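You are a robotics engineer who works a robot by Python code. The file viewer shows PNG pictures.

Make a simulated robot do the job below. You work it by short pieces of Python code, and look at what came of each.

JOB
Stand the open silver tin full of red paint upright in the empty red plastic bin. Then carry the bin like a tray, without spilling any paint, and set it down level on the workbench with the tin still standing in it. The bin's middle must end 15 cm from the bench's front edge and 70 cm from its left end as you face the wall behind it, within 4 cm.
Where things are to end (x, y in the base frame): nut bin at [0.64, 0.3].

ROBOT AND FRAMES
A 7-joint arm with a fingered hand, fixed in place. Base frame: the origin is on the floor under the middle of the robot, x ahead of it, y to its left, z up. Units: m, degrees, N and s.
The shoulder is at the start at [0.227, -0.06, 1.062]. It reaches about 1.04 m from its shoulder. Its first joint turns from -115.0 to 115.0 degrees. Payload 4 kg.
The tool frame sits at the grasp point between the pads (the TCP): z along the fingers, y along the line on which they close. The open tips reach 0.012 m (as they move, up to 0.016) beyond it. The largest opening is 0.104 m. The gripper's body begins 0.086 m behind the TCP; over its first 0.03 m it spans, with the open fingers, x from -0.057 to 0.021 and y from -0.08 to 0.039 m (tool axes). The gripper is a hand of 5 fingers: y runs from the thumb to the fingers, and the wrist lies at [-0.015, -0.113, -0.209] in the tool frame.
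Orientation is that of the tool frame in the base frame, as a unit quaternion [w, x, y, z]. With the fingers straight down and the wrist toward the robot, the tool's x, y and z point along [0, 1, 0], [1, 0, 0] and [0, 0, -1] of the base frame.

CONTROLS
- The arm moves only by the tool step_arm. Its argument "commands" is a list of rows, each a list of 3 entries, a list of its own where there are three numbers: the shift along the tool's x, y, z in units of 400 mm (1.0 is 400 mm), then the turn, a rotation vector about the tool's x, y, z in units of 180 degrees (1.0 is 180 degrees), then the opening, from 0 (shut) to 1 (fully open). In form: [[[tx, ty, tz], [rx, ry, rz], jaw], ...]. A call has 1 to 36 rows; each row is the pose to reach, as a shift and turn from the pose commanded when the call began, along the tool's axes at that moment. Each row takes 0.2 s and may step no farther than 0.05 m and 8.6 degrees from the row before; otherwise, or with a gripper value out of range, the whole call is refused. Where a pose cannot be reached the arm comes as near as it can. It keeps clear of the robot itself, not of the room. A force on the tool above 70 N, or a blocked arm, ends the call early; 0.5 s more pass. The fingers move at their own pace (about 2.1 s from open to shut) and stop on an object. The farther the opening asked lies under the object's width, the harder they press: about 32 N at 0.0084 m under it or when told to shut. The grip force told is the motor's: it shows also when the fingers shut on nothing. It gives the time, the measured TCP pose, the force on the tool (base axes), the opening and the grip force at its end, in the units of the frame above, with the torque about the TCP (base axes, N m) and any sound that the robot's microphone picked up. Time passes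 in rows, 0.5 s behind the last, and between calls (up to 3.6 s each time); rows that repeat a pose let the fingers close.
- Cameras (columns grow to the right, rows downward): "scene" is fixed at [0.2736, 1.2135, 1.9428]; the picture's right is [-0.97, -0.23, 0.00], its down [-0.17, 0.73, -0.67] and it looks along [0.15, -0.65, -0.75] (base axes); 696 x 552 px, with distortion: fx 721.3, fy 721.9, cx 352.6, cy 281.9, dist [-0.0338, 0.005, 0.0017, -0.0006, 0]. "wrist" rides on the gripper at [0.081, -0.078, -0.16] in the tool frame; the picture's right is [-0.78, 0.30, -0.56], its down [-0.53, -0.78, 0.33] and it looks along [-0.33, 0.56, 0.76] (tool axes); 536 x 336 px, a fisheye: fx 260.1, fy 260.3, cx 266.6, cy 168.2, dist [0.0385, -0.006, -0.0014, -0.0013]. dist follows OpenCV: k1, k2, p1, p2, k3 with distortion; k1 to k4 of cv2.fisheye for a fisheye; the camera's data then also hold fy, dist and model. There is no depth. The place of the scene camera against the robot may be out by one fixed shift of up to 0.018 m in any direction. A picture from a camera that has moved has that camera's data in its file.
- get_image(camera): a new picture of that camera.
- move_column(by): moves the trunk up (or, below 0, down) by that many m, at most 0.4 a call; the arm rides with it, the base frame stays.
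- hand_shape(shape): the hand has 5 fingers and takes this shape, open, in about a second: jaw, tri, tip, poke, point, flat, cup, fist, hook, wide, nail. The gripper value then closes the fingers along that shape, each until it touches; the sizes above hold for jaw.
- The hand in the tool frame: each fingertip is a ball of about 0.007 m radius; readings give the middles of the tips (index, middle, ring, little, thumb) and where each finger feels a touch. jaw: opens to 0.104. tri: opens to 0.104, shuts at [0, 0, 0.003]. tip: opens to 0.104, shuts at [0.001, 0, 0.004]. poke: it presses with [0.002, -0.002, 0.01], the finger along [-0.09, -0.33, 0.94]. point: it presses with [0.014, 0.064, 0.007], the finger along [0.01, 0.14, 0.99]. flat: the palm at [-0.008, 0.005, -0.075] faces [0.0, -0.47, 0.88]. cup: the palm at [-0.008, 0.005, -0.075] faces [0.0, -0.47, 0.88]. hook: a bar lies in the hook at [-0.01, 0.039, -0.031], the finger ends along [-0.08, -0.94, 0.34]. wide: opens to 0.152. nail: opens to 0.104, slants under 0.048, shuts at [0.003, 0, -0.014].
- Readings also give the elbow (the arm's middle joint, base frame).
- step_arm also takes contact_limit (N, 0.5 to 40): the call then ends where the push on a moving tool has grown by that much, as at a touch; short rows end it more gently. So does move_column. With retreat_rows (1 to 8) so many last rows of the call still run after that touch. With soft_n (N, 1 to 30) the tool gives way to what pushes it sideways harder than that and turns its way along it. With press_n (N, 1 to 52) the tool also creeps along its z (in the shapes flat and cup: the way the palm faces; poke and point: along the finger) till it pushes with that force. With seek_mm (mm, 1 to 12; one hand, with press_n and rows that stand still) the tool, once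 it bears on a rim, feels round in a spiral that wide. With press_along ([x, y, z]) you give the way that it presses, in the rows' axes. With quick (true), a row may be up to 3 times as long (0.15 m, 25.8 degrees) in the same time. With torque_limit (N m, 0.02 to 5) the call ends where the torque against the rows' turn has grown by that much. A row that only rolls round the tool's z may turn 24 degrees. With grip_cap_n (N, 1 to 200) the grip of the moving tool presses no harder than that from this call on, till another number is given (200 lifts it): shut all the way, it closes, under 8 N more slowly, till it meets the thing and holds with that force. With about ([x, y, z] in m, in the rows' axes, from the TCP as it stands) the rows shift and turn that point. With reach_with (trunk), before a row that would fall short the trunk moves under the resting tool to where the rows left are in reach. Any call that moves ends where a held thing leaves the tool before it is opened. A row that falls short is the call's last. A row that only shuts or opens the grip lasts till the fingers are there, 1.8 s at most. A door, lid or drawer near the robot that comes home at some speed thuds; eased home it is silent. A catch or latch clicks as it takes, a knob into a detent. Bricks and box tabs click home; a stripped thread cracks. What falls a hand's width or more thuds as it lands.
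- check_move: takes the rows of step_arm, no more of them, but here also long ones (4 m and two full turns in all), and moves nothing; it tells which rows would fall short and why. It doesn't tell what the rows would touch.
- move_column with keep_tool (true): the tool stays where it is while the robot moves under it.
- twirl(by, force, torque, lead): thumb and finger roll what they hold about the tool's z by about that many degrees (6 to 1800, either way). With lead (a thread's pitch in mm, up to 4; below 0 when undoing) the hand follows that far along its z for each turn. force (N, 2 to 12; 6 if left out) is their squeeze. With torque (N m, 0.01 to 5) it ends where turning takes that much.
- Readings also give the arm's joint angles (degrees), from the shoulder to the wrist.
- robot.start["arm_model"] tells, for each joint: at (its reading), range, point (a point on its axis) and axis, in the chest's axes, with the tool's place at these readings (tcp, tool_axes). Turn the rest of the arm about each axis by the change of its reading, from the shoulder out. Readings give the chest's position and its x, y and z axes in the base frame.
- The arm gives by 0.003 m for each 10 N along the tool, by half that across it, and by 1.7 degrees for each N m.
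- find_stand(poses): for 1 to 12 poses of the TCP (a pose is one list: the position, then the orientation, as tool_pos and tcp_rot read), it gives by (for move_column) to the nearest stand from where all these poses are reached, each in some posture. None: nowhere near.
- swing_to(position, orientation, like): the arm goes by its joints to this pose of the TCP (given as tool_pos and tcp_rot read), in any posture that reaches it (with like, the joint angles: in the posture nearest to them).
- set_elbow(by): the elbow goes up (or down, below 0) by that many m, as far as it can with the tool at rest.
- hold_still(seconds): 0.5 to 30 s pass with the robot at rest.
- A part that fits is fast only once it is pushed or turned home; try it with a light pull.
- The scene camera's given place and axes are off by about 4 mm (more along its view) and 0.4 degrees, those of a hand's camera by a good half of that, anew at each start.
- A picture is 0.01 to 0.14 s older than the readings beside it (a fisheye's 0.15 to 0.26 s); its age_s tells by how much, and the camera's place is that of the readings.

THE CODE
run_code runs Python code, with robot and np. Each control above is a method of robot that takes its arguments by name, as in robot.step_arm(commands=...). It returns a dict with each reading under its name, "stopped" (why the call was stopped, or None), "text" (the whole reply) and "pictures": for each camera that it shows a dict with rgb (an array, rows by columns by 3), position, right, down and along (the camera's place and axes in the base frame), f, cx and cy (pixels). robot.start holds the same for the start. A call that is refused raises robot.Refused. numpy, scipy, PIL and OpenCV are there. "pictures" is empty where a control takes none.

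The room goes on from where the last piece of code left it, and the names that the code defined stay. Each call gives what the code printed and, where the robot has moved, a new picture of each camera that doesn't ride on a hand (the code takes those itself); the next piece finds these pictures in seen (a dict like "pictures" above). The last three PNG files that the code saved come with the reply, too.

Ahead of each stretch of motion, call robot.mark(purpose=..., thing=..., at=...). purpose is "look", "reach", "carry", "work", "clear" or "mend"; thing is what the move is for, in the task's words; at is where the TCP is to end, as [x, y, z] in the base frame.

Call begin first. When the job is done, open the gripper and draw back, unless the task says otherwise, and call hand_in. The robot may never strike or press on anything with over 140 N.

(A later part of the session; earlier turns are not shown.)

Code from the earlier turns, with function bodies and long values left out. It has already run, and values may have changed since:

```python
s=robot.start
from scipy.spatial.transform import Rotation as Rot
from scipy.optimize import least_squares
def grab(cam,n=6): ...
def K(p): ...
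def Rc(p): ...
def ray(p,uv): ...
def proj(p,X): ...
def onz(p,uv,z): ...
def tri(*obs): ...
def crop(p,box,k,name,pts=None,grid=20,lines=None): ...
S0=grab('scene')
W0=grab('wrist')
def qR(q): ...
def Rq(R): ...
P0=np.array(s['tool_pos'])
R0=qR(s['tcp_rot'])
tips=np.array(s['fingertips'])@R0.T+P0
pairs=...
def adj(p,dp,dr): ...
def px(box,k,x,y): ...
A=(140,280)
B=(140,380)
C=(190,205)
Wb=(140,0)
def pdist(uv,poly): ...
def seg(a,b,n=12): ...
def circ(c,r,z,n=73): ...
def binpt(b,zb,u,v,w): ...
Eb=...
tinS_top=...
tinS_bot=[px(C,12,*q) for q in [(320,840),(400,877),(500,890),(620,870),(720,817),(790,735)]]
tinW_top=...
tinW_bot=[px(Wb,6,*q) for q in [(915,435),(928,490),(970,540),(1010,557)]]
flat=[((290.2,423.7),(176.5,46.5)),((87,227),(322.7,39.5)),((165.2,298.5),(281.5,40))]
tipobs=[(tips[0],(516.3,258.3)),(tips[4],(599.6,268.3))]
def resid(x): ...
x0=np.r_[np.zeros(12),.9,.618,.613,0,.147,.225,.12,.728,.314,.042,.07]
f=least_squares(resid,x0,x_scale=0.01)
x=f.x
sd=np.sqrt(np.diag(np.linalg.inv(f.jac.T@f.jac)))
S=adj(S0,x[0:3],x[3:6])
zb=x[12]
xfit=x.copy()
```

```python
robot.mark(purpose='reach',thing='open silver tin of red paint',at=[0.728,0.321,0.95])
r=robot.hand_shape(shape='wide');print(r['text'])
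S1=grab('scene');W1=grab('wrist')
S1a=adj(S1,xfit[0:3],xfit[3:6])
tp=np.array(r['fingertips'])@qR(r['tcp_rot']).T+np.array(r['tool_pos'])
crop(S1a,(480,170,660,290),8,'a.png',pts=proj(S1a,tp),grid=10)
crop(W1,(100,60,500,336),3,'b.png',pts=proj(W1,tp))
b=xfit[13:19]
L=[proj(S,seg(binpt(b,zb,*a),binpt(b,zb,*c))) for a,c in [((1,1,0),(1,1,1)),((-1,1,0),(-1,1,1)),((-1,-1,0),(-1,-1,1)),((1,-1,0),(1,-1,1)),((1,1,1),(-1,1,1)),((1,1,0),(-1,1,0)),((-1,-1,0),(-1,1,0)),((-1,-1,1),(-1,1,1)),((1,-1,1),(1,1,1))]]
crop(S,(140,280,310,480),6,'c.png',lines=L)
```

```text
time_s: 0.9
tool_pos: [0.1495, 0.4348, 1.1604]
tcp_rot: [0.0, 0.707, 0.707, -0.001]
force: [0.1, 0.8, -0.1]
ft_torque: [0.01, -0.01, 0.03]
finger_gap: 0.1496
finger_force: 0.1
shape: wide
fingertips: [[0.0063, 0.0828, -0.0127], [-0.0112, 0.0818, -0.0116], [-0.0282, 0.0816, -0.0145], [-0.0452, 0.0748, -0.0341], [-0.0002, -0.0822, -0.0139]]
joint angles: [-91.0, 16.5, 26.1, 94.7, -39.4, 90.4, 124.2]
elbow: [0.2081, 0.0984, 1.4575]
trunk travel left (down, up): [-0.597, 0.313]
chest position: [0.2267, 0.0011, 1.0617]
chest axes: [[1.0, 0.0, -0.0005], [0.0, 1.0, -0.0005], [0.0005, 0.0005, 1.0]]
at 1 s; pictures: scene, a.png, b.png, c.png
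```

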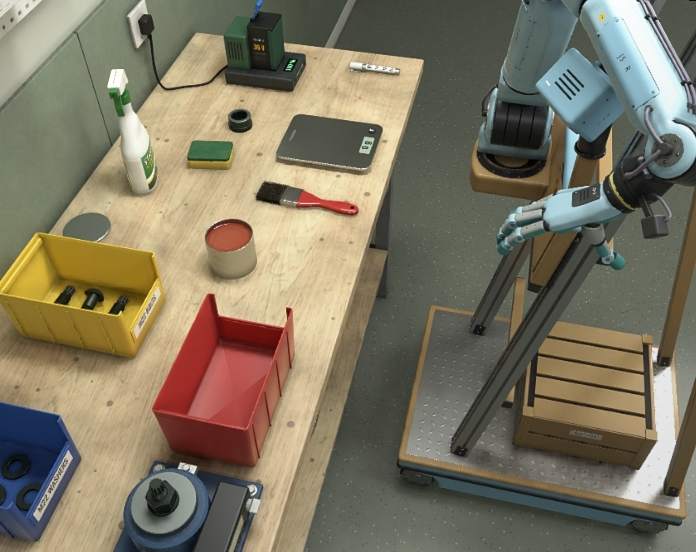

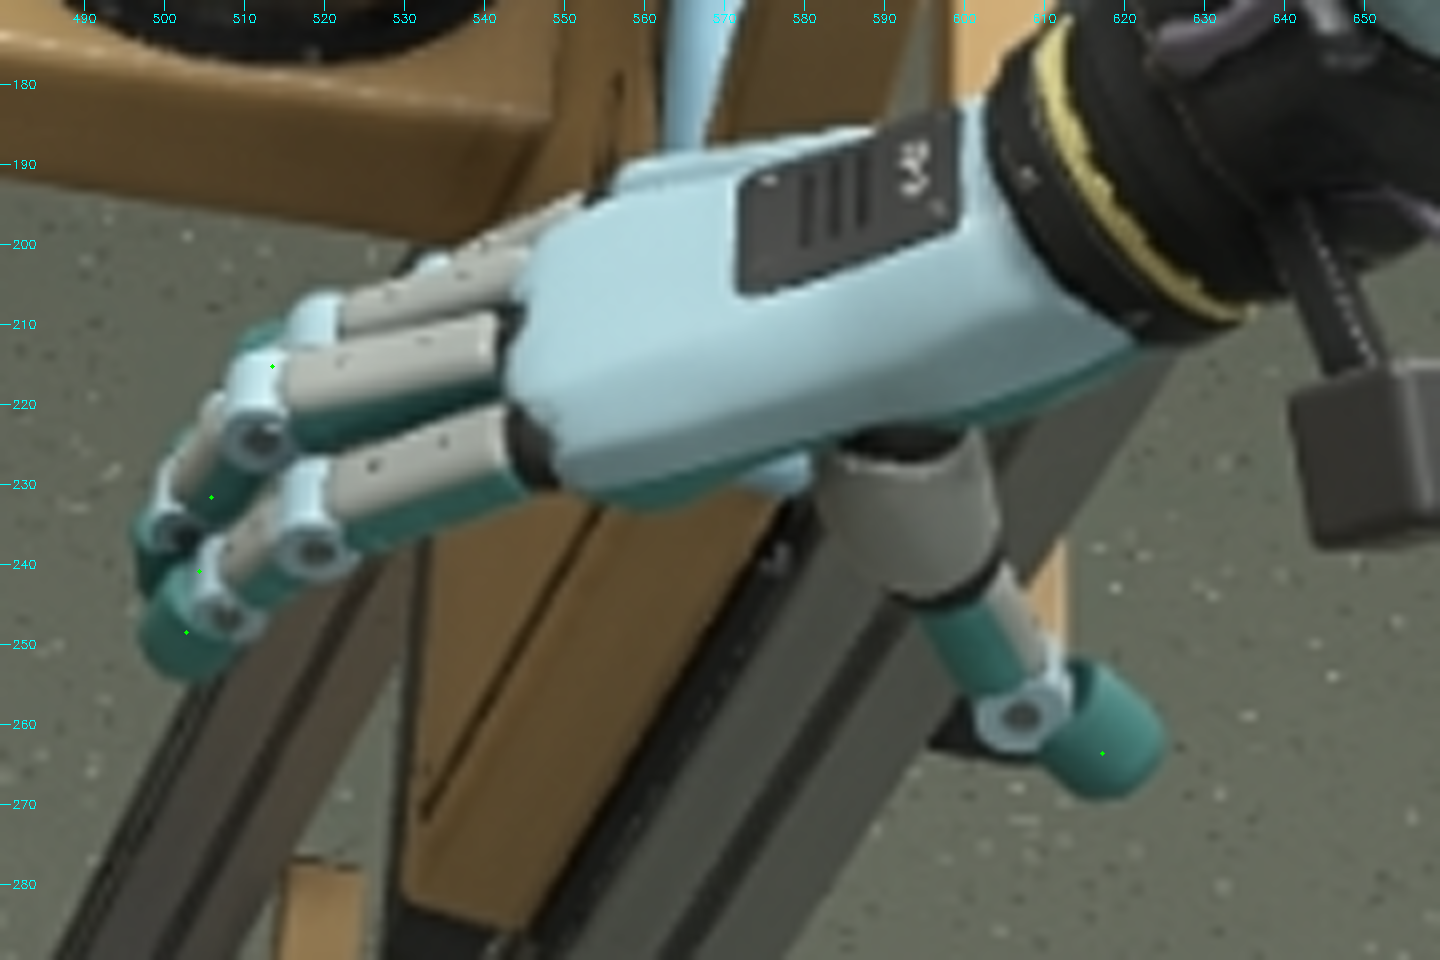

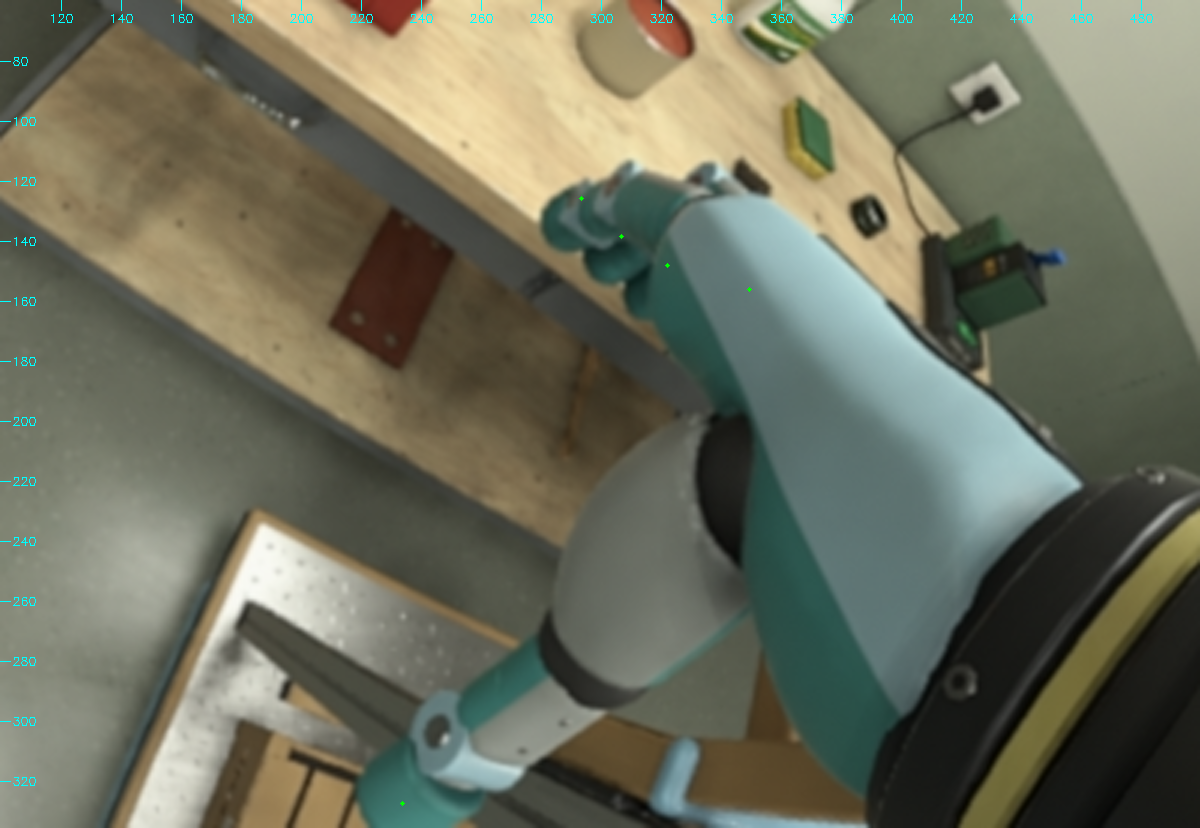

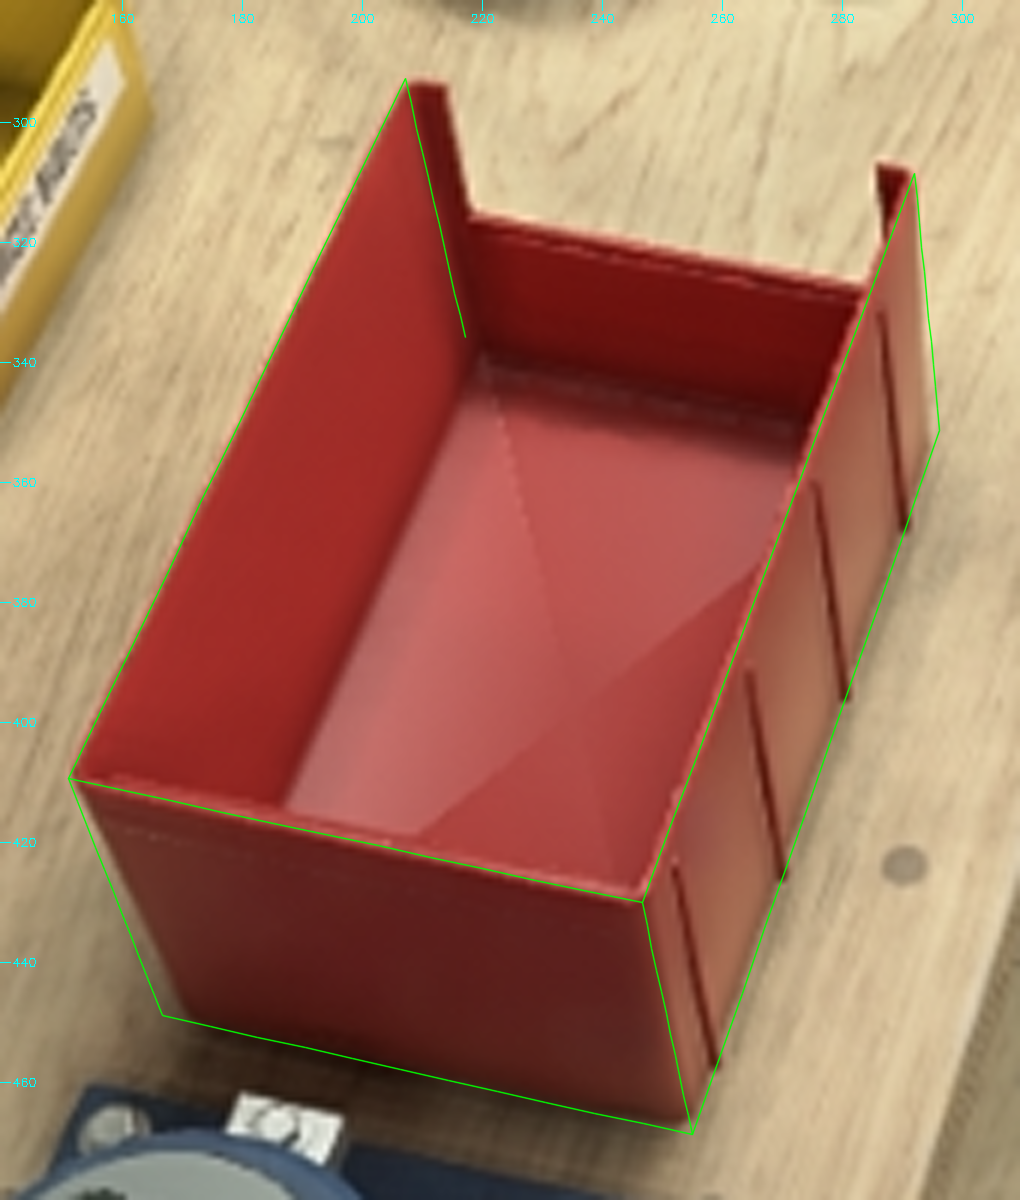

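```python
def ontoolx(p,uv,P,R,xt):
    o=R.T@(p['position']-P);d=R.T@ray(p,uv);return o+d*(xt-o[0])/d[0]
a=(480,170)
print('wide')
for n,q,xt in [('I mcp',(528,450),.012),('I pip',(316,551),.014),('I dip',(226,617),.014),('I tip',(190,632),.006),('M pip',(261,440),-.003),('M dip',(178,532),-.003),
 ('T base',(900,440),.005),('T mcp',(955,580),0.003),('T ip',(1020,716),.010),('T tip',(1103,745),0),('T then in',(820,510),0),('T then out',(1000,515),0),('T prox in',(925,630),0),('T prox in2',(975,700),0),('palm low',(640,508),.012)]:
    print(n,ontoolx(S1a,px(a,8,*q),P0,R0,xt))
crop(S,(480,170,660,290),8,'a.png',pts=proj(S,tips),grid=10)
crop(W0,(200,120,400,336),5,'b.png',pts=proj(W0,tips),grid=10)
```

```text
wide
I mcp [ 0.012   0.033  -0.0756]
I pip [ 0.014   0.0644 -0.0452]
I dip [ 0.014   0.0772 -0.0251]
I tip [ 0.006   0.0824 -0.0119]
M pip [-0.003   0.0771 -0.0538]
M dip [-0.003   0.0879 -0.0279]
T base [ 0.005  -0.0284 -0.0853]
T mcp [ 0.003  -0.0459 -0.053 ]
T ip [ 0.01   -0.0633 -0.0295]
T tip [ 0.     -0.0816 -0.016 ]
T then in [ 0.     -0.0203 -0.0616]
T then out [ 0.     -0.05   -0.0673]
T prox in [ 0.     -0.0446 -0.037 ]
T prox in2 [ 0.     -0.0573 -0.0219]
palm low [ 0.012   0.0117 -0.0663]
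at 1 s; pictures: a.png, b.png
```

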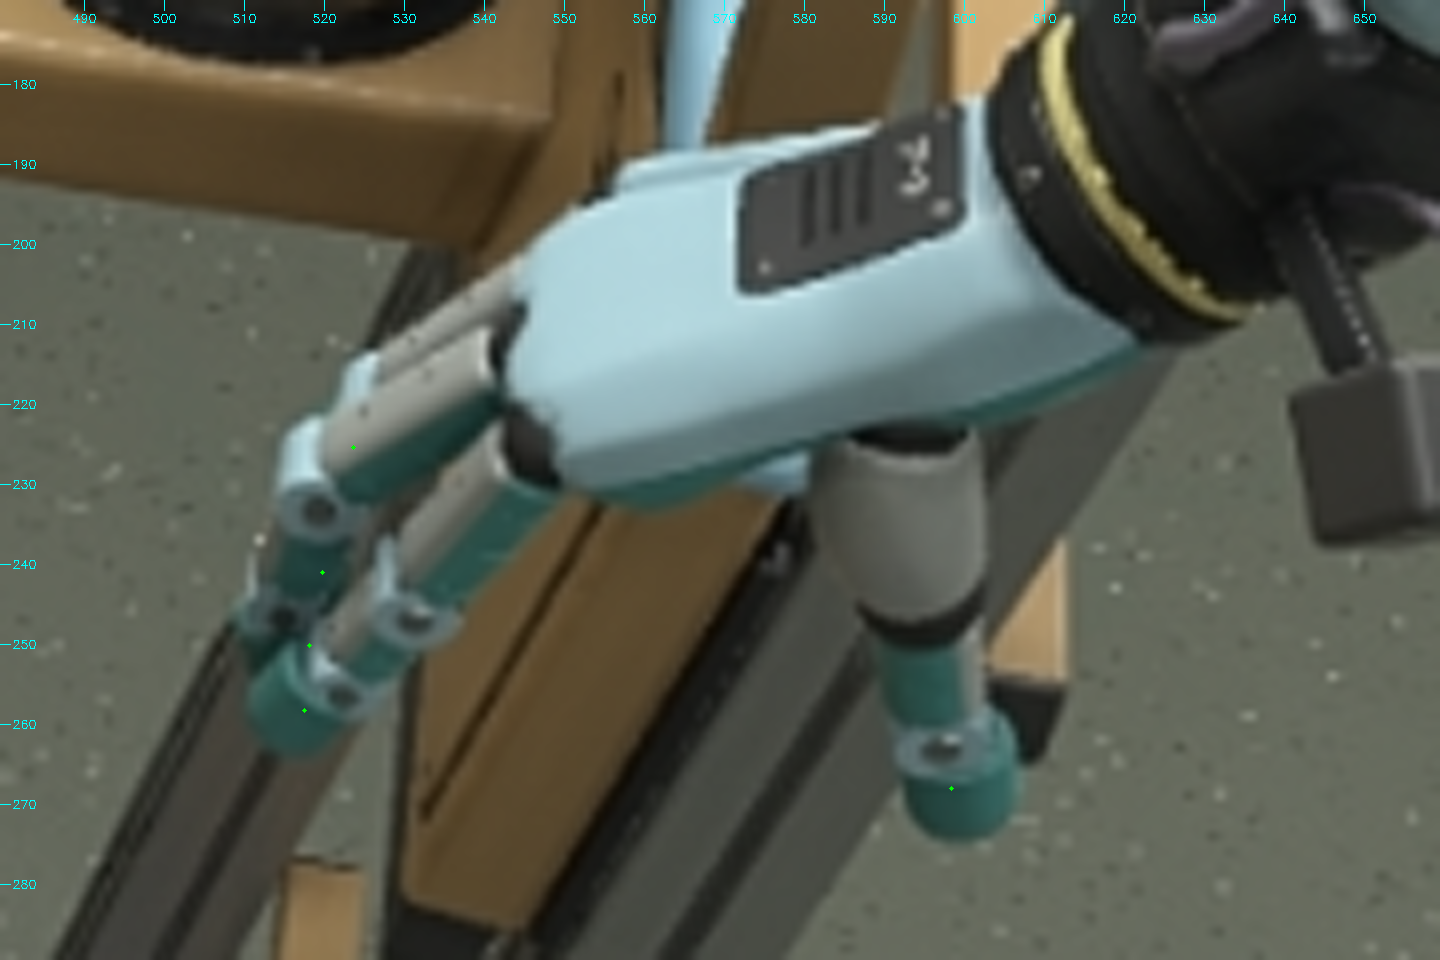

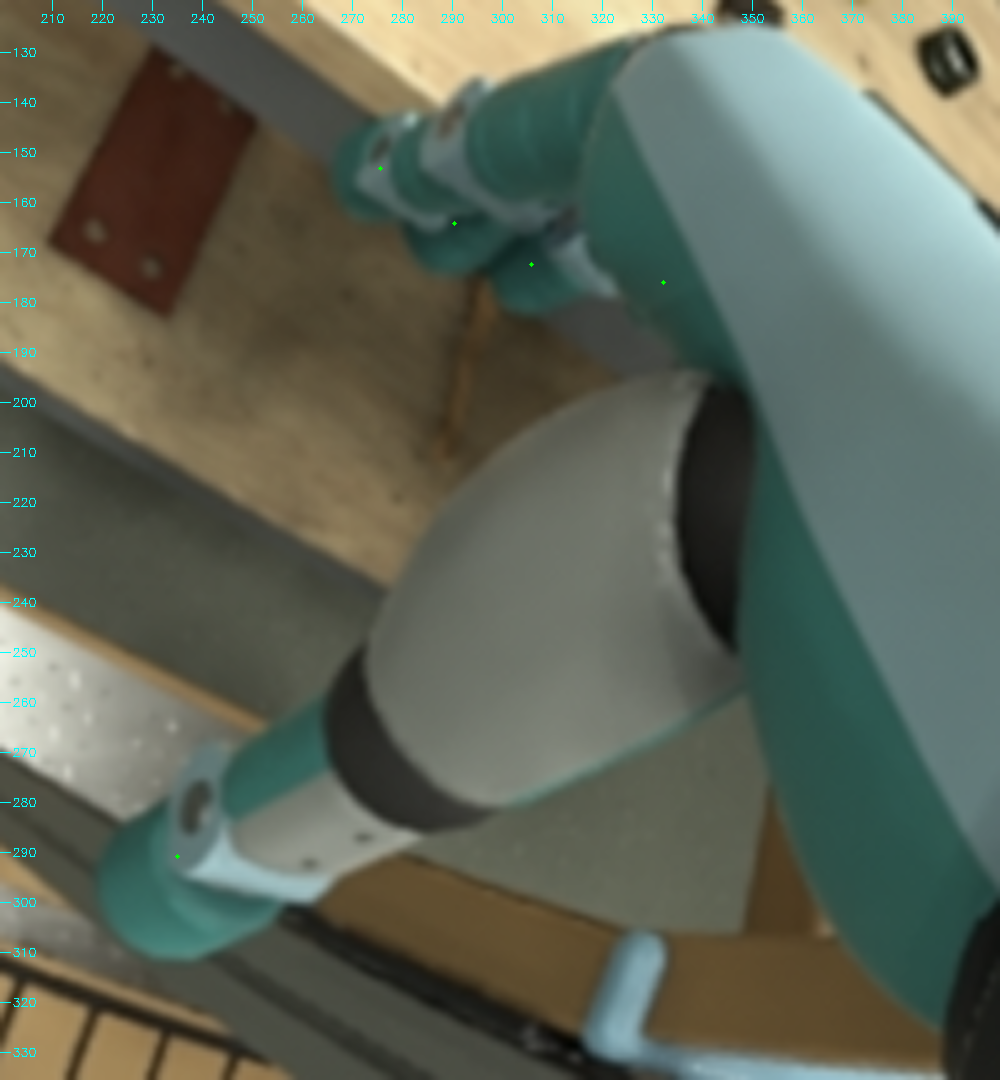

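```python
print('jaw open')
for n,q,xt in [('I mcp',(528,450),.012),('I pip',(415,620),.014),('I dip',(342,694),.014),('I tip',(297,708),.006),('M pip',(319,511),-.003),('M dip',(283,617),-.003),
 ('T base',(905,435),.005),('T mcp',(925,612),0.003),('T ip',(941,749),.010),('T tip',(960,788),0),('T then in',(810,510),0),('T then out',(985,520),0),('T prox in',(882,660),0),('T prox out',(985,660),0)]:
    print(n,ontoolx(S,px(a,8,*q),P0,R0,xt))
def Rdown(yaw,tilt=0):
    # tool y at heading yaw (deg); tilt about tool x
    c,s_=np.cos(np.radians(yaw)),np.sin(np.radians(yaw))
    y=np.array([c,s_,0]);z=np.array([0,0,-1.]);x=np.cross(y,z)
    return np.c_[x,y,z]@Rot.from_rotvec([np.radians(tilt),0,0]).as_matrix()
def row(Pc,Rc_,P,R,jaw):
    return [list(map(float,Rc_.T@(np.array(P)-Pc)/0.4)),list(map(float,Rot.from_matrix(Rc_.T@R).as_rotvec()/np.pi)),float(jaw)]
for yaw in (0,45,70,90):
    rows=[row(P0,R0,p,Rdown(yaw),.8) for p in [(.728,.321,1.08),(.728,.321,.95),(.728,.321,1.09),(.622,.618,1.09),(.622,.618,.955)]]
    print(yaw,robot.check_move(commands=rows)['text'])
```

```text
jaw open
I mcp [ 0.012   0.033  -0.0756]
I pip [ 0.014   0.0444 -0.0322]
I dip [ 0.014   0.0536 -0.0106]
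I tip [0.006  0.0601 0.0031]
M pip [-0.003   0.0641 -0.0388]
M dip [-0.003   0.0658 -0.0108]
T base [ 0.005  -0.0289 -0.0866]
T mcp [ 0.003  -0.0429 -0.0442]
T ip [ 0.01   -0.0523 -0.0181]
T tip [ 0.     -0.0604  0.0009]
T then in [ 0.     -0.0186 -0.0612]
T then out [ 0.     -0.0479 -0.0655]
T prox in [ 0.     -0.0393 -0.0279]
T prox out [ 0.     -0.0565 -0.0321]
0 every row is in reach
fingertips at the last pose, as now bent (base frame): [[0.702, 0.623, 0.968], [0.702, 0.606, 0.967], [0.702, 0.589, 0.97], [0.695, 0.572, 0.989], [0.537, 0.617, 0.969]]
45 every row is in reach
fingertips at the last pose, as now bent (base frame): [[0.674, 0.679, 0.968], [0.686, 0.667, 0.967], [0.698, 0.655, 0.97], [0.705, 0.638, 0.989], [0.561, 0.559, 0.969]]
70 every row is in reach
fingertips at the last pose, as now bent (base frame): [[0.642, 0.696, 0.968], [0.658, 0.69, 0.967], [0.674, 0.685, 0.97], [0.688, 0.672, 0.989], [0.592, 0.539, 0.969]]
90 every row is in reach
fingertips at the last pose, as now bent (base frame): [[0.614, 0.699, 0.968], [0.631, 0.699, 0.967], [0.648, 0.699, 0.97], [0.665, 0.692, 0.989], [0.62, 0.534, 0.969]]
at 1 s; pictures: scene
```

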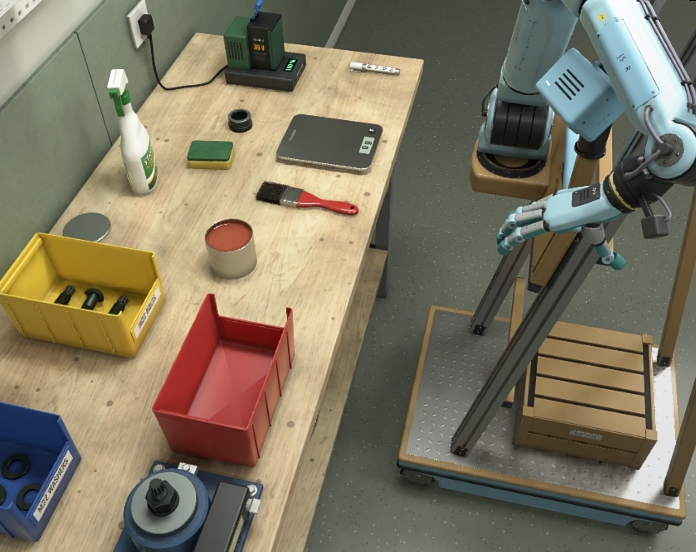

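```python
from scipy.interpolate import CubicSpline
cur={'P':P0.copy(),'R':R0.copy(),'jaw':1.0}
def bez(pts,u):
    pts=[np.array(p,float) for p in pts]
    while len(pts)>1: pts=[(1-u)*a+u*b for a,b in zip(pts[:-1],pts[1:])]
    return pts[0]
def plan(pts,R1,jaw1,n,rot_win=(0,1),jaw_win=(0,1),hold=0,prof='cos',path=None):
    Pc,Rc_,j0=cur['P'],cur['R'],cur['jaw']
    us=np.linspace(0,1,400);C_=np.array([bez([Pc]+list(pts),u) for u in us]) if path is None else path
    sl=np.r_[0,np.cumsum(np.linalg.norm(np.diff(C_,axis=0),axis=1))]
    rv=Rot.from_matrix(Rc_.T@R1).as_rotvec();out=[]
    sm=lambda t:(1-np.cos(np.pi*np.clip(t,0,1)))/2
    for i in range(1,n+1):
        t=i/n;s_=sm(t) if prof=='cos' else t
        P=np.array([np.interp(s_*sl[-1],sl,C_[:,k]) for k in range(3)]) if sl[-1]>1e-9 else Pc
        R=Rc_@Rot.from_rotvec(rv*sm((t-rot_win[0])/(rot_win[1]-rot_win[0]))).as_matrix()
        out.append((P,R,j0+(jaw1-j0)*float(np.clip((t-jaw_win[0])/(jaw_win[1]-jaw_win[0]),0,1))))
    out+= [out[-1]]*hold
    return out
def rows_of(pl): return [row(cur['P'],cur['R'],*q) for q in pl]
def steps(pl):
    Ps=[cur['P']]+[q[0] for q in pl];Rs=[cur['R']]+[q[1] for q in pl]
    return max(np.linalg.norm(a-b) for a,b in zip(Ps[:-1],Ps[1:])),max(np.degrees(Rot.from_matrix(a.T@b).magnitude()) for a,b in zip(Rs[:-1],Rs[1:]))
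log=[]
def go(pl,**kw):
    print('max step',steps(pl))
    r=robot.step_arm(commands=rows_of(pl),**kw);log.append(r)
    if r['stopped'] is None: cur.update(P=pl[-1][0].copy(),R=pl[-1][1].copy(),jaw=pl[-1][2])
    else: cur.update(P=np.array(r['tool_pos']),R=qR(r['tcp_rot']),jaw=pl[-1][2])
    print(r['text']);print('cmd',cur['P'],'rot err deg',np.degrees(Rot.from_matrix(qR(r['tcp_rot'])@cur['R'].T).as_rotvec()))
    return r
robot.mark(purpose='reach',thing='open silver tin of red paint',at=[0.724,0.321,1.035])
pl=plan([(0.45,0.38,1.17),(0.724,0.321,1.14),(0.724,0.321,1.035)],Rdown(90),0.79,21,rot_win=(0,.9))
print(steps(pl));ck=robot.check_move(commands=rows_of(pl));print(ck['text'])
if ck['text'].startswith('every row'):
    r=go(pl)
    S2=grab('scene');W2=grab('wrist')
    t=xfit[19:23]
    crop(W2,(0,0,536,336),2,'a.png',lines=[proj(W2,circ(t[:2],t[2],zb+t[3]))],grid=50)
```

```text
(np.float64(0.04712971820711294), np.float64(7.4711209658206394))
every row is in reach
fingertips at the last pose, as now bent (base frame): [[0.716, 0.402, 1.048], [0.733, 0.402, 1.047], [0.75, 0.402, 1.05], [0.767, 0.395, 1.069], [0.722, 0.237, 1.049]]
max step (np.float64(0.04712971820711294), np.float64(7.4711209658206394))
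time_s: 7.4
tool_pos: [0.7218, 0.3203, 1.0353]
tcp_rot: [0.0, 0.002, 1.0, -0.002]
force: [0.1, 0.3, 0.3]
ft_torque: [-0.01, 0.01, -0.03]
finger_gap: 0.1186
finger_force: 0.1
shape: wide
fingertips: [[0.0058, 0.0675, -0.0016], [-0.0105, 0.0679, -0.0009], [-0.0271, 0.0675, -0.0041], [-0.0436, 0.0639, -0.0248], [-0.001, -0.0686, -0.0033]]
joint angles: [-16.3, 29.1, 15.8, 94.5, 36.0, 43.8, -84.3]
elbow: [0.4543, 0.0163, 1.4138]
joints allow a turn about the tool's z of: [90.0, -130.0]
trunk travel left (down, up): [-0.597, 0.313]
chest position: [0.2275, 0.0005, 1.062]
chest axes: [[1.0, 0.0, -0.001], [0.0, 1.0, -0.0002], [0.001, 0.0002, 1.0]]
cmd [0.724 0.321 1.035] rot err deg [-0.2292  0.     -0.2292]
at 7 s; pictures: scene, a.png
```

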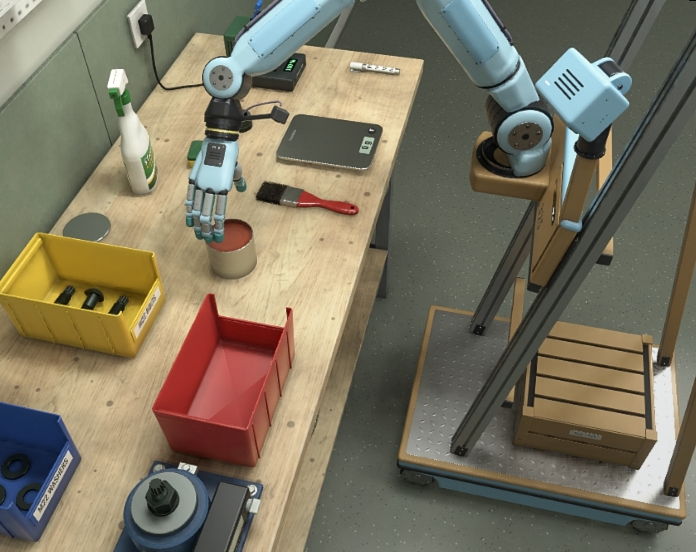

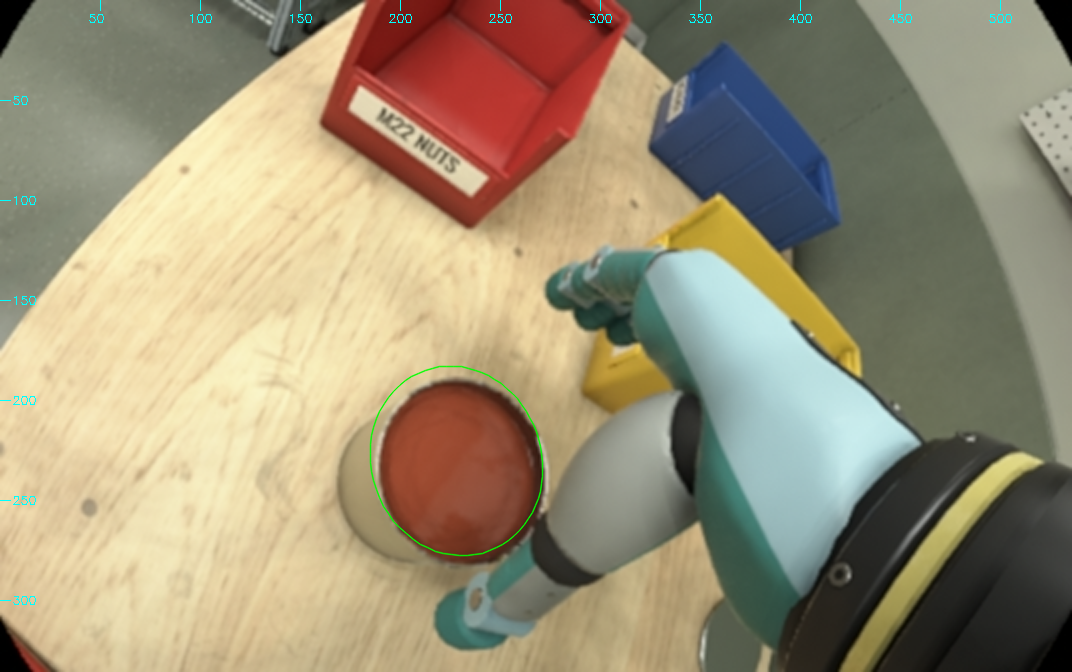

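```python
crop(W2,(160,175,290,295),9,'a.png',grid=10)
crop(W2,(150,0,330,130),7,'b.png',grid=10)
S2a=adj(S2,xfit[0:3],xfit[3:6])
tp2=np.array(r['fingertips'])@qR(r['tcp_rot']).T+np.array(r['tool_pos'])
crop(S2a,(175,165,265,255),10,'c.png',pts=proj(S2a,tp2),grid=10)
print(proj(S2a,tp2))
```

```text
[[217.6919 235.6801]
 [208.973  234.6072]
 [199.9551 231.6412]
 [190.0201 220.3341]
 [239.4903 184.3601]]
at 7 s; pictures: a.png, b.png, c.png
```

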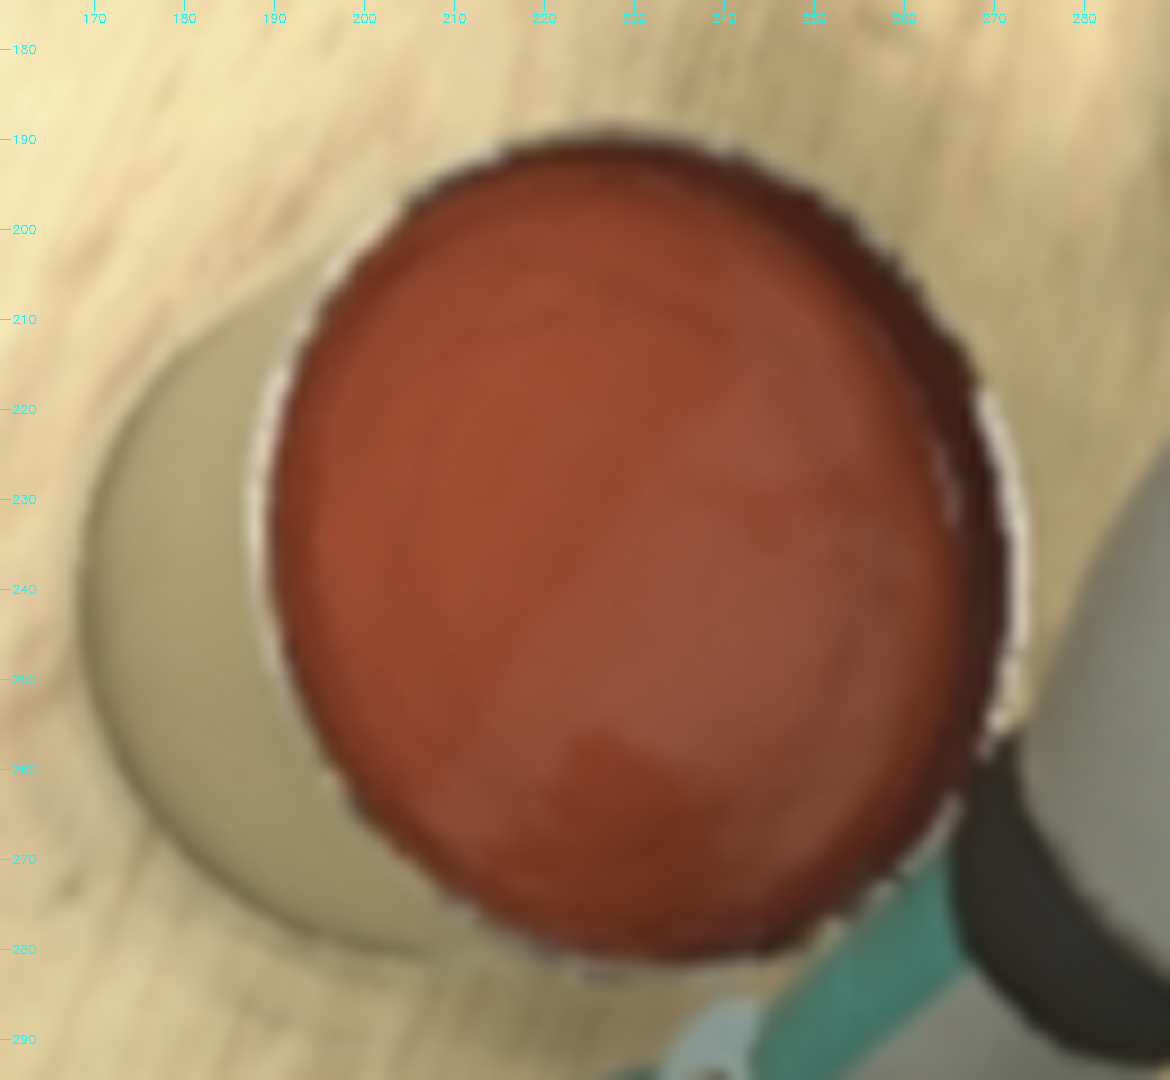

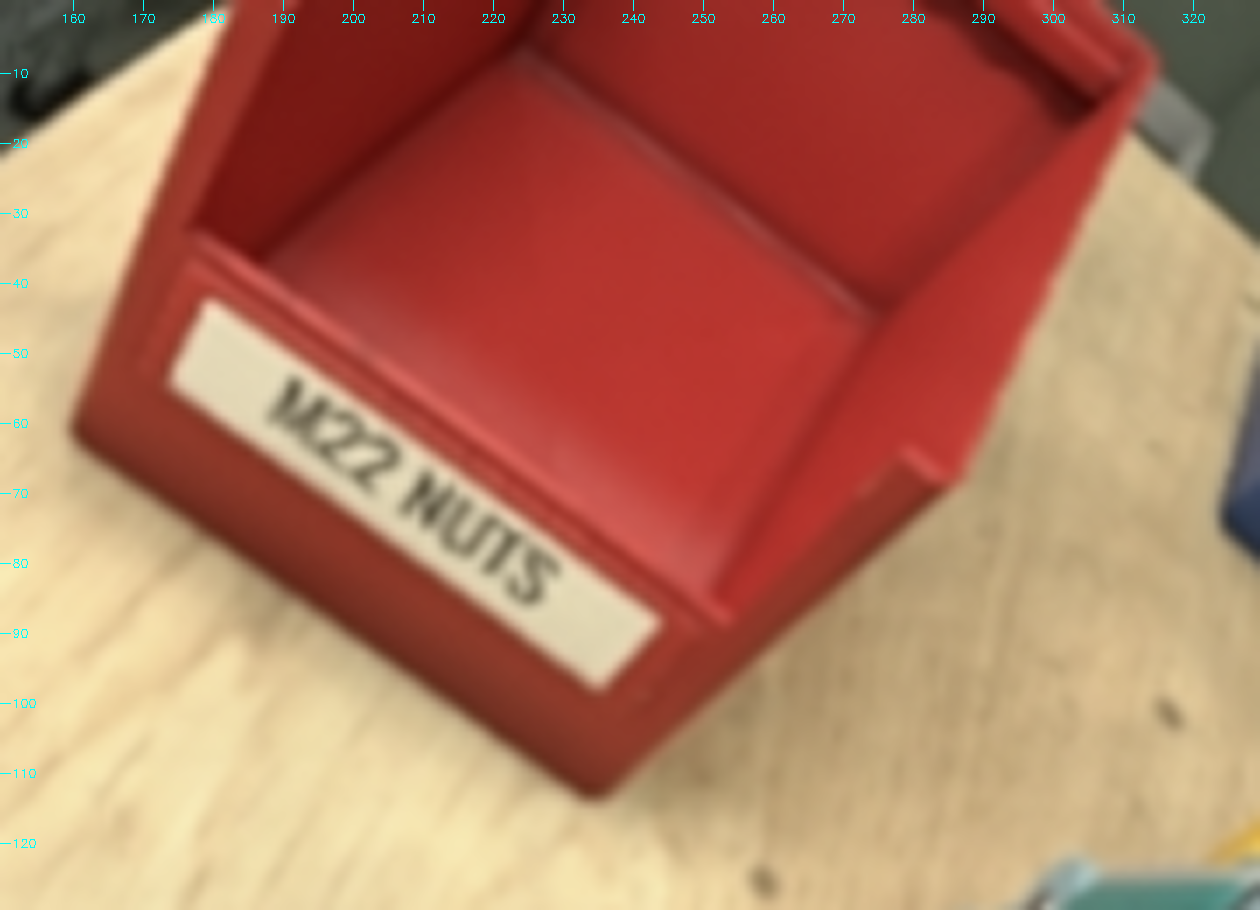

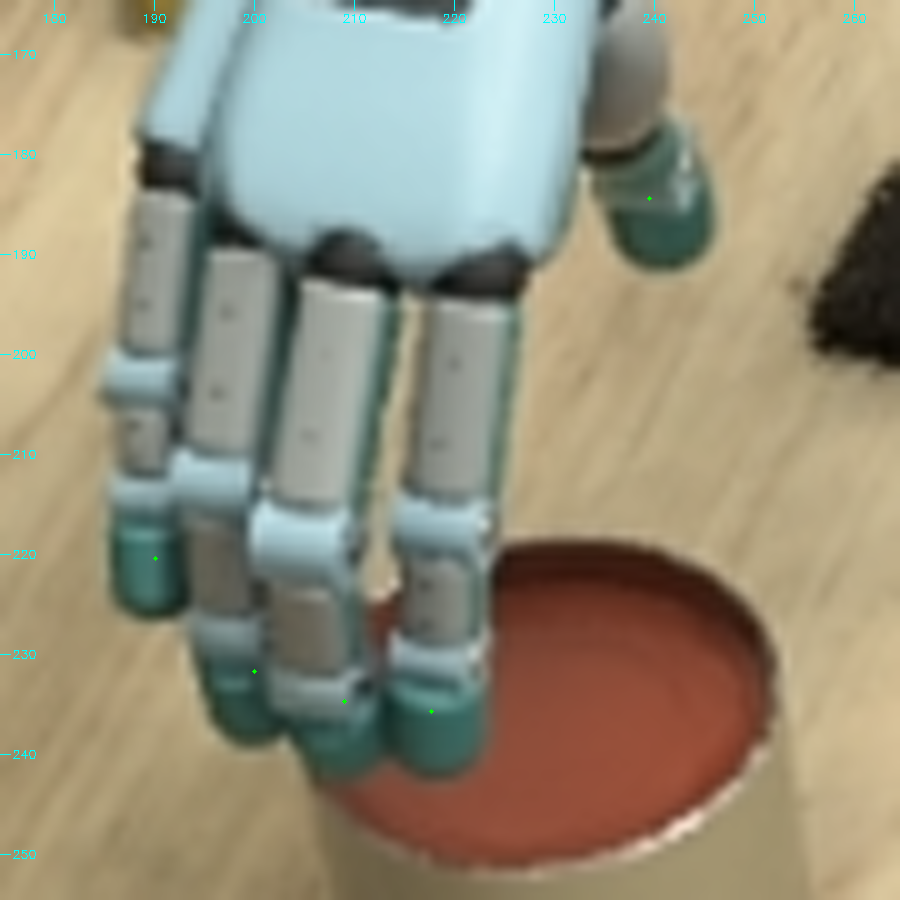

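```python
def wadj(p,dp,dr,dq=np.zeros(3)):
    # mount error given in camera axes
    M=Rc(p); return adj(p,M.T@dp+dq,M.T@dr)
def binpt(b,zb,u,v,w):
    cx,cy,yaw,Wd,L,H,dr=b; c,s_=np.cos(yaw),np.sin(yaw)
    x,y=u*(Wd/2-dr*(1-w)),v*(L/2-dr*(1-w))
    return np.array([cx+c*x-s_*y,cy+s_*x+c*y,zb+w*H])
a2=(160,175);b2=(150,0)
tin2_top=[px(a2,9,*q) for q in [(246,520),(275,365),(385,205),(490,143),(610,122),(740,145),(900,255),(995,395),(1031,560),(1015,720),(905,880),(760,966),(600,975),(450,912),(330,790),(263,650)]]
tin2_bot=[px(a2,9,*q) for q in [(170,355),(100,470),(78,600),(105,740),(190,865),(300,935),(380,955)]]
Eb2=Eb+[('W2',(-1,-1,0),(1,-1,0),[px(b2,7,110,467),px(b2,7,330,622),px(b2,7,560,788)]),
('W2',(1,-1,1),(1,1,1),[px(b2,7,985,425),px(b2,7,1065,255),px(b2,7,1145,95)]),
('W2',(1,-1,0),(1,-1,1),[px(b2,7,640,770),px(b2,7,800,625),px(b2,7,940,503)]),
('W2',(-1,-1,0),(-1,-1,1),[px(b2,7,80,390),px(b2,7,150,205),px(b2,7,225,15)]),
('W2',(-1,1,1),(1,1,1),[px(b2,7,1105,10),px(b2,7,1140,38)]),
('S',(1,1,0),(1,1,1),[px(B,8,125,290),px(B,8,180,410),px(B,8,235,520)])]
flat2=[((165.2,298.5),(291.5,195))]
tipobs=[(tips[0],(517,258.3)),(tips[4],(599.8,268)),(tp[0],(503.5,249)),(tp[4],(617.8,263)),(tp2[0],(218.2,237.6)),(tp2[4],(240.8,186.6)),(tp2[3],(189.6,222.6))]
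extra=[]
def cams(x):
    return {'S':adj(S0,x[0:3],x[3:6]),'W':wadj(W0,x[6:9],x[9:12]),'W2':wadj(W2,x[6:9],x[9:12])}
def resid(x):
    cam=cams(x);S=cam['S'];zb=x[12];b=x[13:20];t=x[20:24]
    r=[*(x[0:3]/0.009),*(x[3:6]/np.radians(.3)),*(x[6:9]/0.0017),*(x[9:12]/np.radians(.25))]
    for c,a,bb,ps in Eb2:
        a_,b_=binpt(b,zb,*a),binpt(b,zb,*bb);poly=proj(cam[c],seg(a_-(b_-a_)*.1,b_+(b_-a_)*.1))
        sg=1.2 if (a[:2]==bb[:2]) else .6
        r+=[pdist(np.array(q),poly)/sg for q in ps]
    for c,z,ps in [('S',zb+t[3],tinS_top),('S',zb,tinS_bot),('W',zb+t[3],tinW_top),('W',zb,tinW_bot),('W2',zb+t[3],tin2_top),('W2',zb,tin2_bot)]:
        poly=proj(cam[c],circ(t[:2],t[2],z)); r+=[pdist(np.array(q),poly)/.6 for q in ps]
    for a,bb in flat: r+=list((proj(cam['W'],onz(S,a,zb))[0]-bb)/.6)
    for X,uv in tipobs: r+=list((proj(S,X)[0]-uv)/1.2)
    return np.array(r)
x0=np.r_[np.zeros(12),.9,.618,.613,0,.147,.225,.12,.003,.728,.314,.042,.07]
f=least_squares(resid,x0,x_scale=0.01);x=f.x
sd=np.sqrt(np.diag(np.linalg.inv(f.jac.T@f.jac)))
print(x[:12],'\nzb',x[12],sd[12],'\nbin',x[13:20],sd[13:20],'\ntin',x[20:],sd[20:],f.cost,len(f.fun))
print(np.round(f.fun,1))
xfit=x.copy();S=cams(x)['S'];zb=x[12]
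```

```text
[ 0.0016 -0.0019 -0.0077  0.0045 -0.0043 -0.0011 -0.0009 -0.0008 -0.0009  0.0025  0.003   0.0009] 
zb 0.8996715629690638 0.0016686908820246335 
bin [ 0.6217  0.6186 -0.0005  0.1482  0.233   0.1231  0.0033] [0.0007 0.0007 0.0037 0.0006 0.001  0.0009 0.0005] 
tin [0.7314 0.3181 0.0462 0.0734] [0.001  0.001  0.0003 0.0007] 21.13861741445954 134
[ 0.2 -0.2 -0.9  0.9 -0.8 -0.2 -0.5 -0.4 -0.5  0.6  0.7  0.2  0.2  1.1  0.8 -0.3  0.5  0.6  0.6 -0.6 -0.5  0.2  1.   0.2  0.4  0.9 -0.  -0.3  0.  -1.  -1.7
  0.2  1.1  1.1 -0.2 -0.1  0.  -1.5  0.6 -0.9  0.1 -0.1  0.4  0.5 -0.4 -0.1  0.5 -0.2 -0.3  0.4 -0.4 -0.3 -0.1  0.5  0.7  0.5  0.2 -0.3  1.   0.7  0.8 -0.2
 -0.5 -0.  -0.  -0.1 -0.6 -0.2 -0.3  0.5  0.3 -0.  -0.5  0.2  0.2  0.2  0.1 -0.1 -0.3 -0.3 -0.6  0.2 -0.2 -0.2 -0.1 -0.3 -0.2 -0.6  0.4  1.   0.1  0.5  0.3
  0.1 -0.1 -0.4 -0.3 -0.4  0.6  0.6  1.4 -0.7 -0.5 -0.2 -0.3 -0.2  0.4  0.3 -0.2 -0.3  0.2  0.4  0.3  0.2  0.7 -0.8  1.6  0.8 -0.7  1.3  0.8  0.1 -0.6 -0.1
 -0.3 -0.3  0.1  0.3  0.4 -0.1 -0.2 -0.2  1.2 -0.3]
at 7 s; pictures: none, as the robot has not moved
```

```python
cur['P']=np.array([0.722,0.3203,1.0352])
robot.mark(purpose='reach',thing='open silver tin of red paint',at=[0.7275,0.318,0.966])
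pl=plan([(0.7275,0.318,1.01),(0.7275,0.318,0.966)],Rdown(90),0.76,7)
Pg=pl[-1][0];Rg=pl[-1][1]
pl+=[(Pg,Rg,0.70),(Pg,Rg,0.64),(Pg,Rg,0.58),(Pg,Rg,0.50),(Pg,Rg,0.50)]
r=go(pl)
S3=grab('scene',4);W3=grab('wrist',4)
crop(W3,(130,110,380,336),4,'a.png',grid=20)
crop(S3,(175,185,275,295),8,'b.png',grid=10)
```

```text
max step (np.float64(0.015485941597927004), np.float64(1.134556562693047e-15))
time_s: 11.4
tool_pos: [0.7271, 0.3183, 0.9676]
tcp_rot: [-0.002, -0.001, 1.0, 0.002]
force: [-1.1, 1.3, 1.4]
mean force: [-0.17, 0.02, 0.41]
ft_torque: [0.28, 0.07, -0.06]
finger_gap: 0.0913
finger_force: 13.1
shape: wide
fingertips: [[0.0064, 0.0538, 0.0042], [-0.0106, 0.0503, 0.0046], [-0.0275, 0.0486, 0.001], [-0.0421, 0.0479, -0.0154], [-0.0003, -0.0511, 0.0028]]
touch: [[0.0065, 0.0443, -0.0075], [-0.0109, 0.0446, 0.0039], -, -, [-0.0006, -0.0458, -0.0069]]
joint angles: [-13.7, 34.9, 18.7, 97.2, 38.4, 37.3, -91.1]
elbow: [0.4892, 0.017, 1.3906]
joints allow a turn about the tool's z of: [80.0, -140.0]
trunk travel left (down, up): [-0.597, 0.313]
chest position: [0.2275, 0.0006, 1.062]
chest axes: [[1.0, 0.0, -0.001], [0.0, 1.0, -0.0002], [0.001, 0.0002, 1.0]]
cmd [0.7275 0.318  0.966 ] rot err deg [0.2292 0.2292 0.1146]
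at 11 s; pictures: scene, a.png, b.png
```

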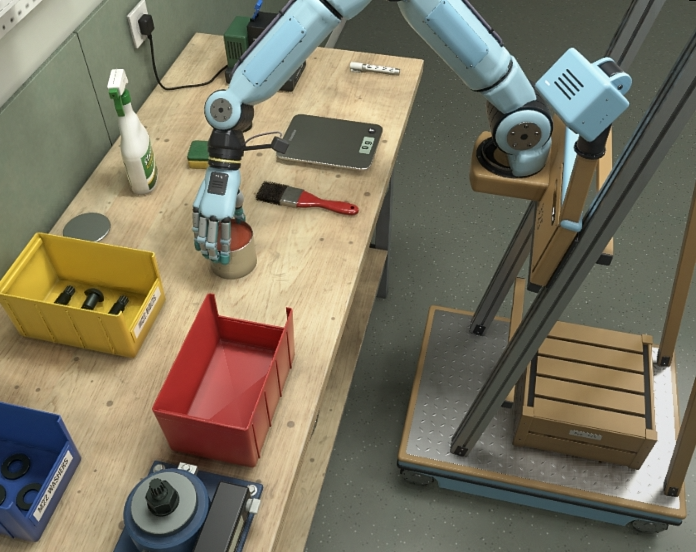

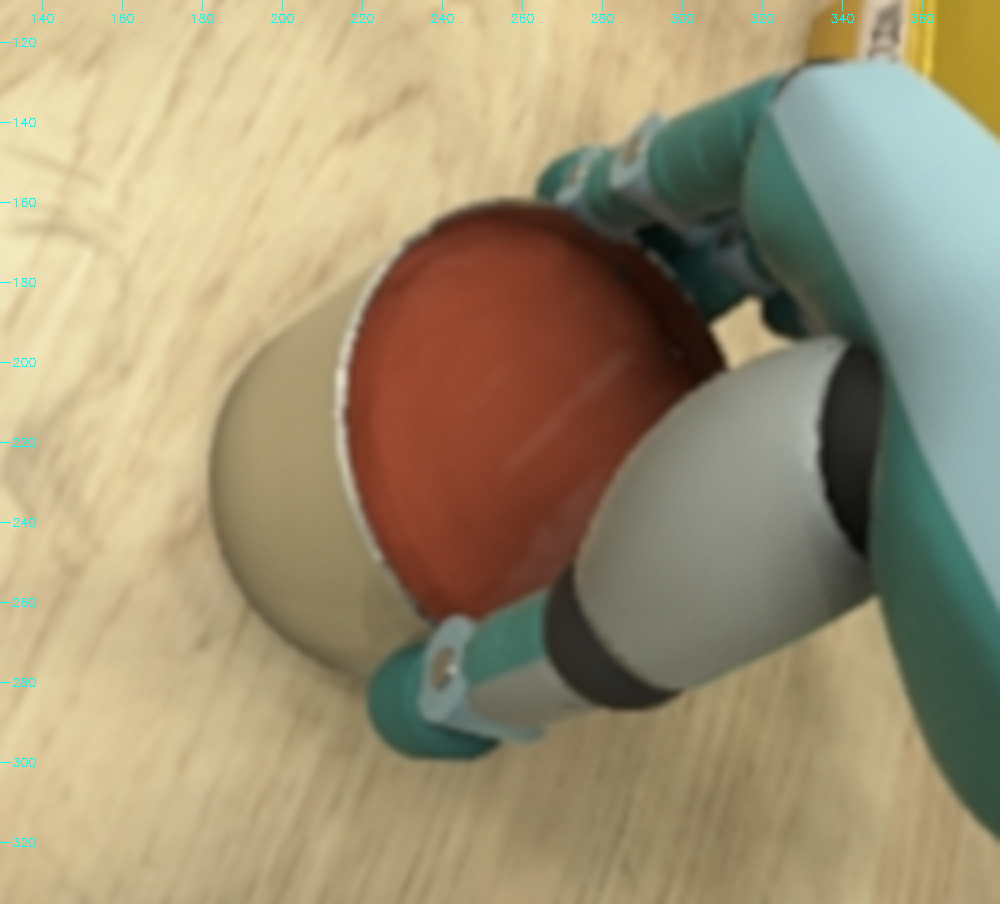

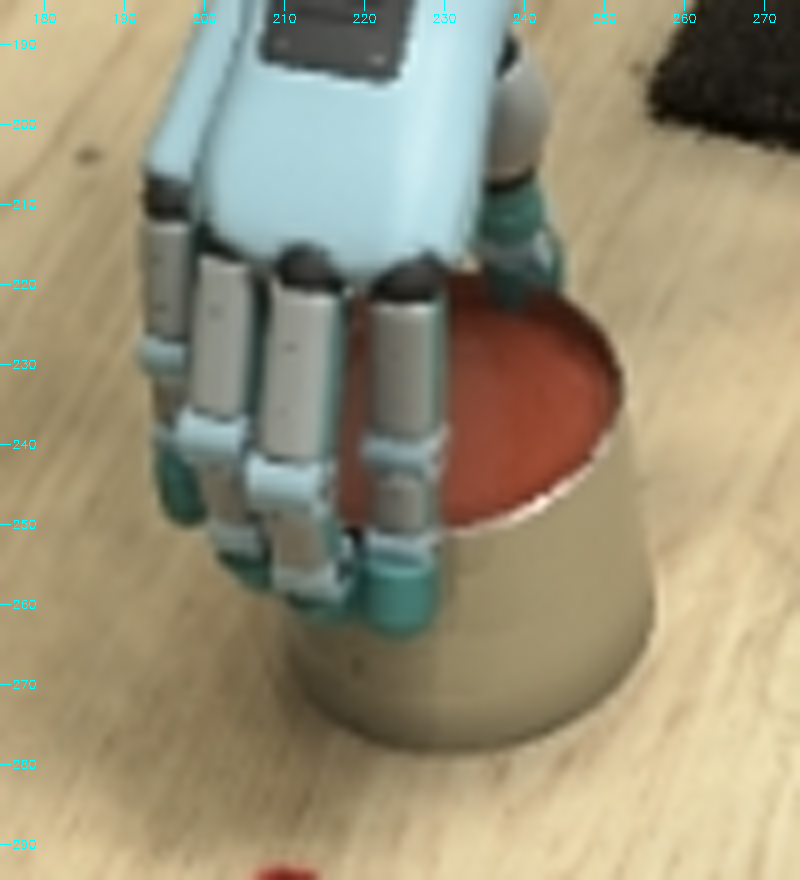

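```python
robot.mark(purpose='carry',thing='open silver tin of red paint',at=[0.616,0.618,0.97])
pl=plan([(0.7275,0.318,0.982)],Rdown(90),0.45,6,hold=2,jaw_win=(0,.2))
r=go(pl)
S4=grab('scene',4);W4=grab('wrist',4)
crop(W4,(160,140,330,310),6,'a.png',grid=10)
crop(S4,(175,185,275,295),8,'b.png',grid=10)
```

```text
max step (np.float64(0.0040000000000000036), np.float64(7.108985112671806e-34))
time_s: 13.6
tool_pos: [0.728, 0.3173, 0.9808]
tcp_rot: [-0.002, -0.002, 1.0, -0.002]
force: [-0.2, 0.7, -7.1]
mean force: [-0.29, -0.22, -5.86]
ft_torque: [0.0, 0.03, 0.01]
finger_gap: 0.0906
finger_force: 30.1
shape: wide
fingertips: [[0.0052, 0.052, 0.0053], [-0.0108, 0.0508, 0.0048], [-0.0283, 0.0475, -0.0009], [-0.0421, 0.0479, -0.0154], [0.0009, -0.0467, 0.0044]]
touch: [[0.0061, 0.046, -0.0047], [-0.0101, 0.0472, 0.0037], [-0.0254, 0.0421, 0.0003], -, [-0.0002, -0.0431, 0.0002]]
joint angles: [-14.2, 33.7, 18.0, 96.6, 37.2, 38.8, -89.3]
elbow: [0.4809, 0.0167, 1.3957]
joints allow a turn about the tool's z of: [80.0, -140.0]
trunk travel left (down, up): [-0.597, 0.313]
chest position: [0.2278, 0.0006, 1.0619]
chest axes: [[1.0, 0.0, -0.0012], [0.0, 1.0, -0.0003], [0.0012, 0.0003, 1.0]]
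cmd [0.7275 0.318  0.982 ] rot err deg [-0.2292  0.2292  0.2292]
at 17 s; pictures: scene, a.png, b.png
```

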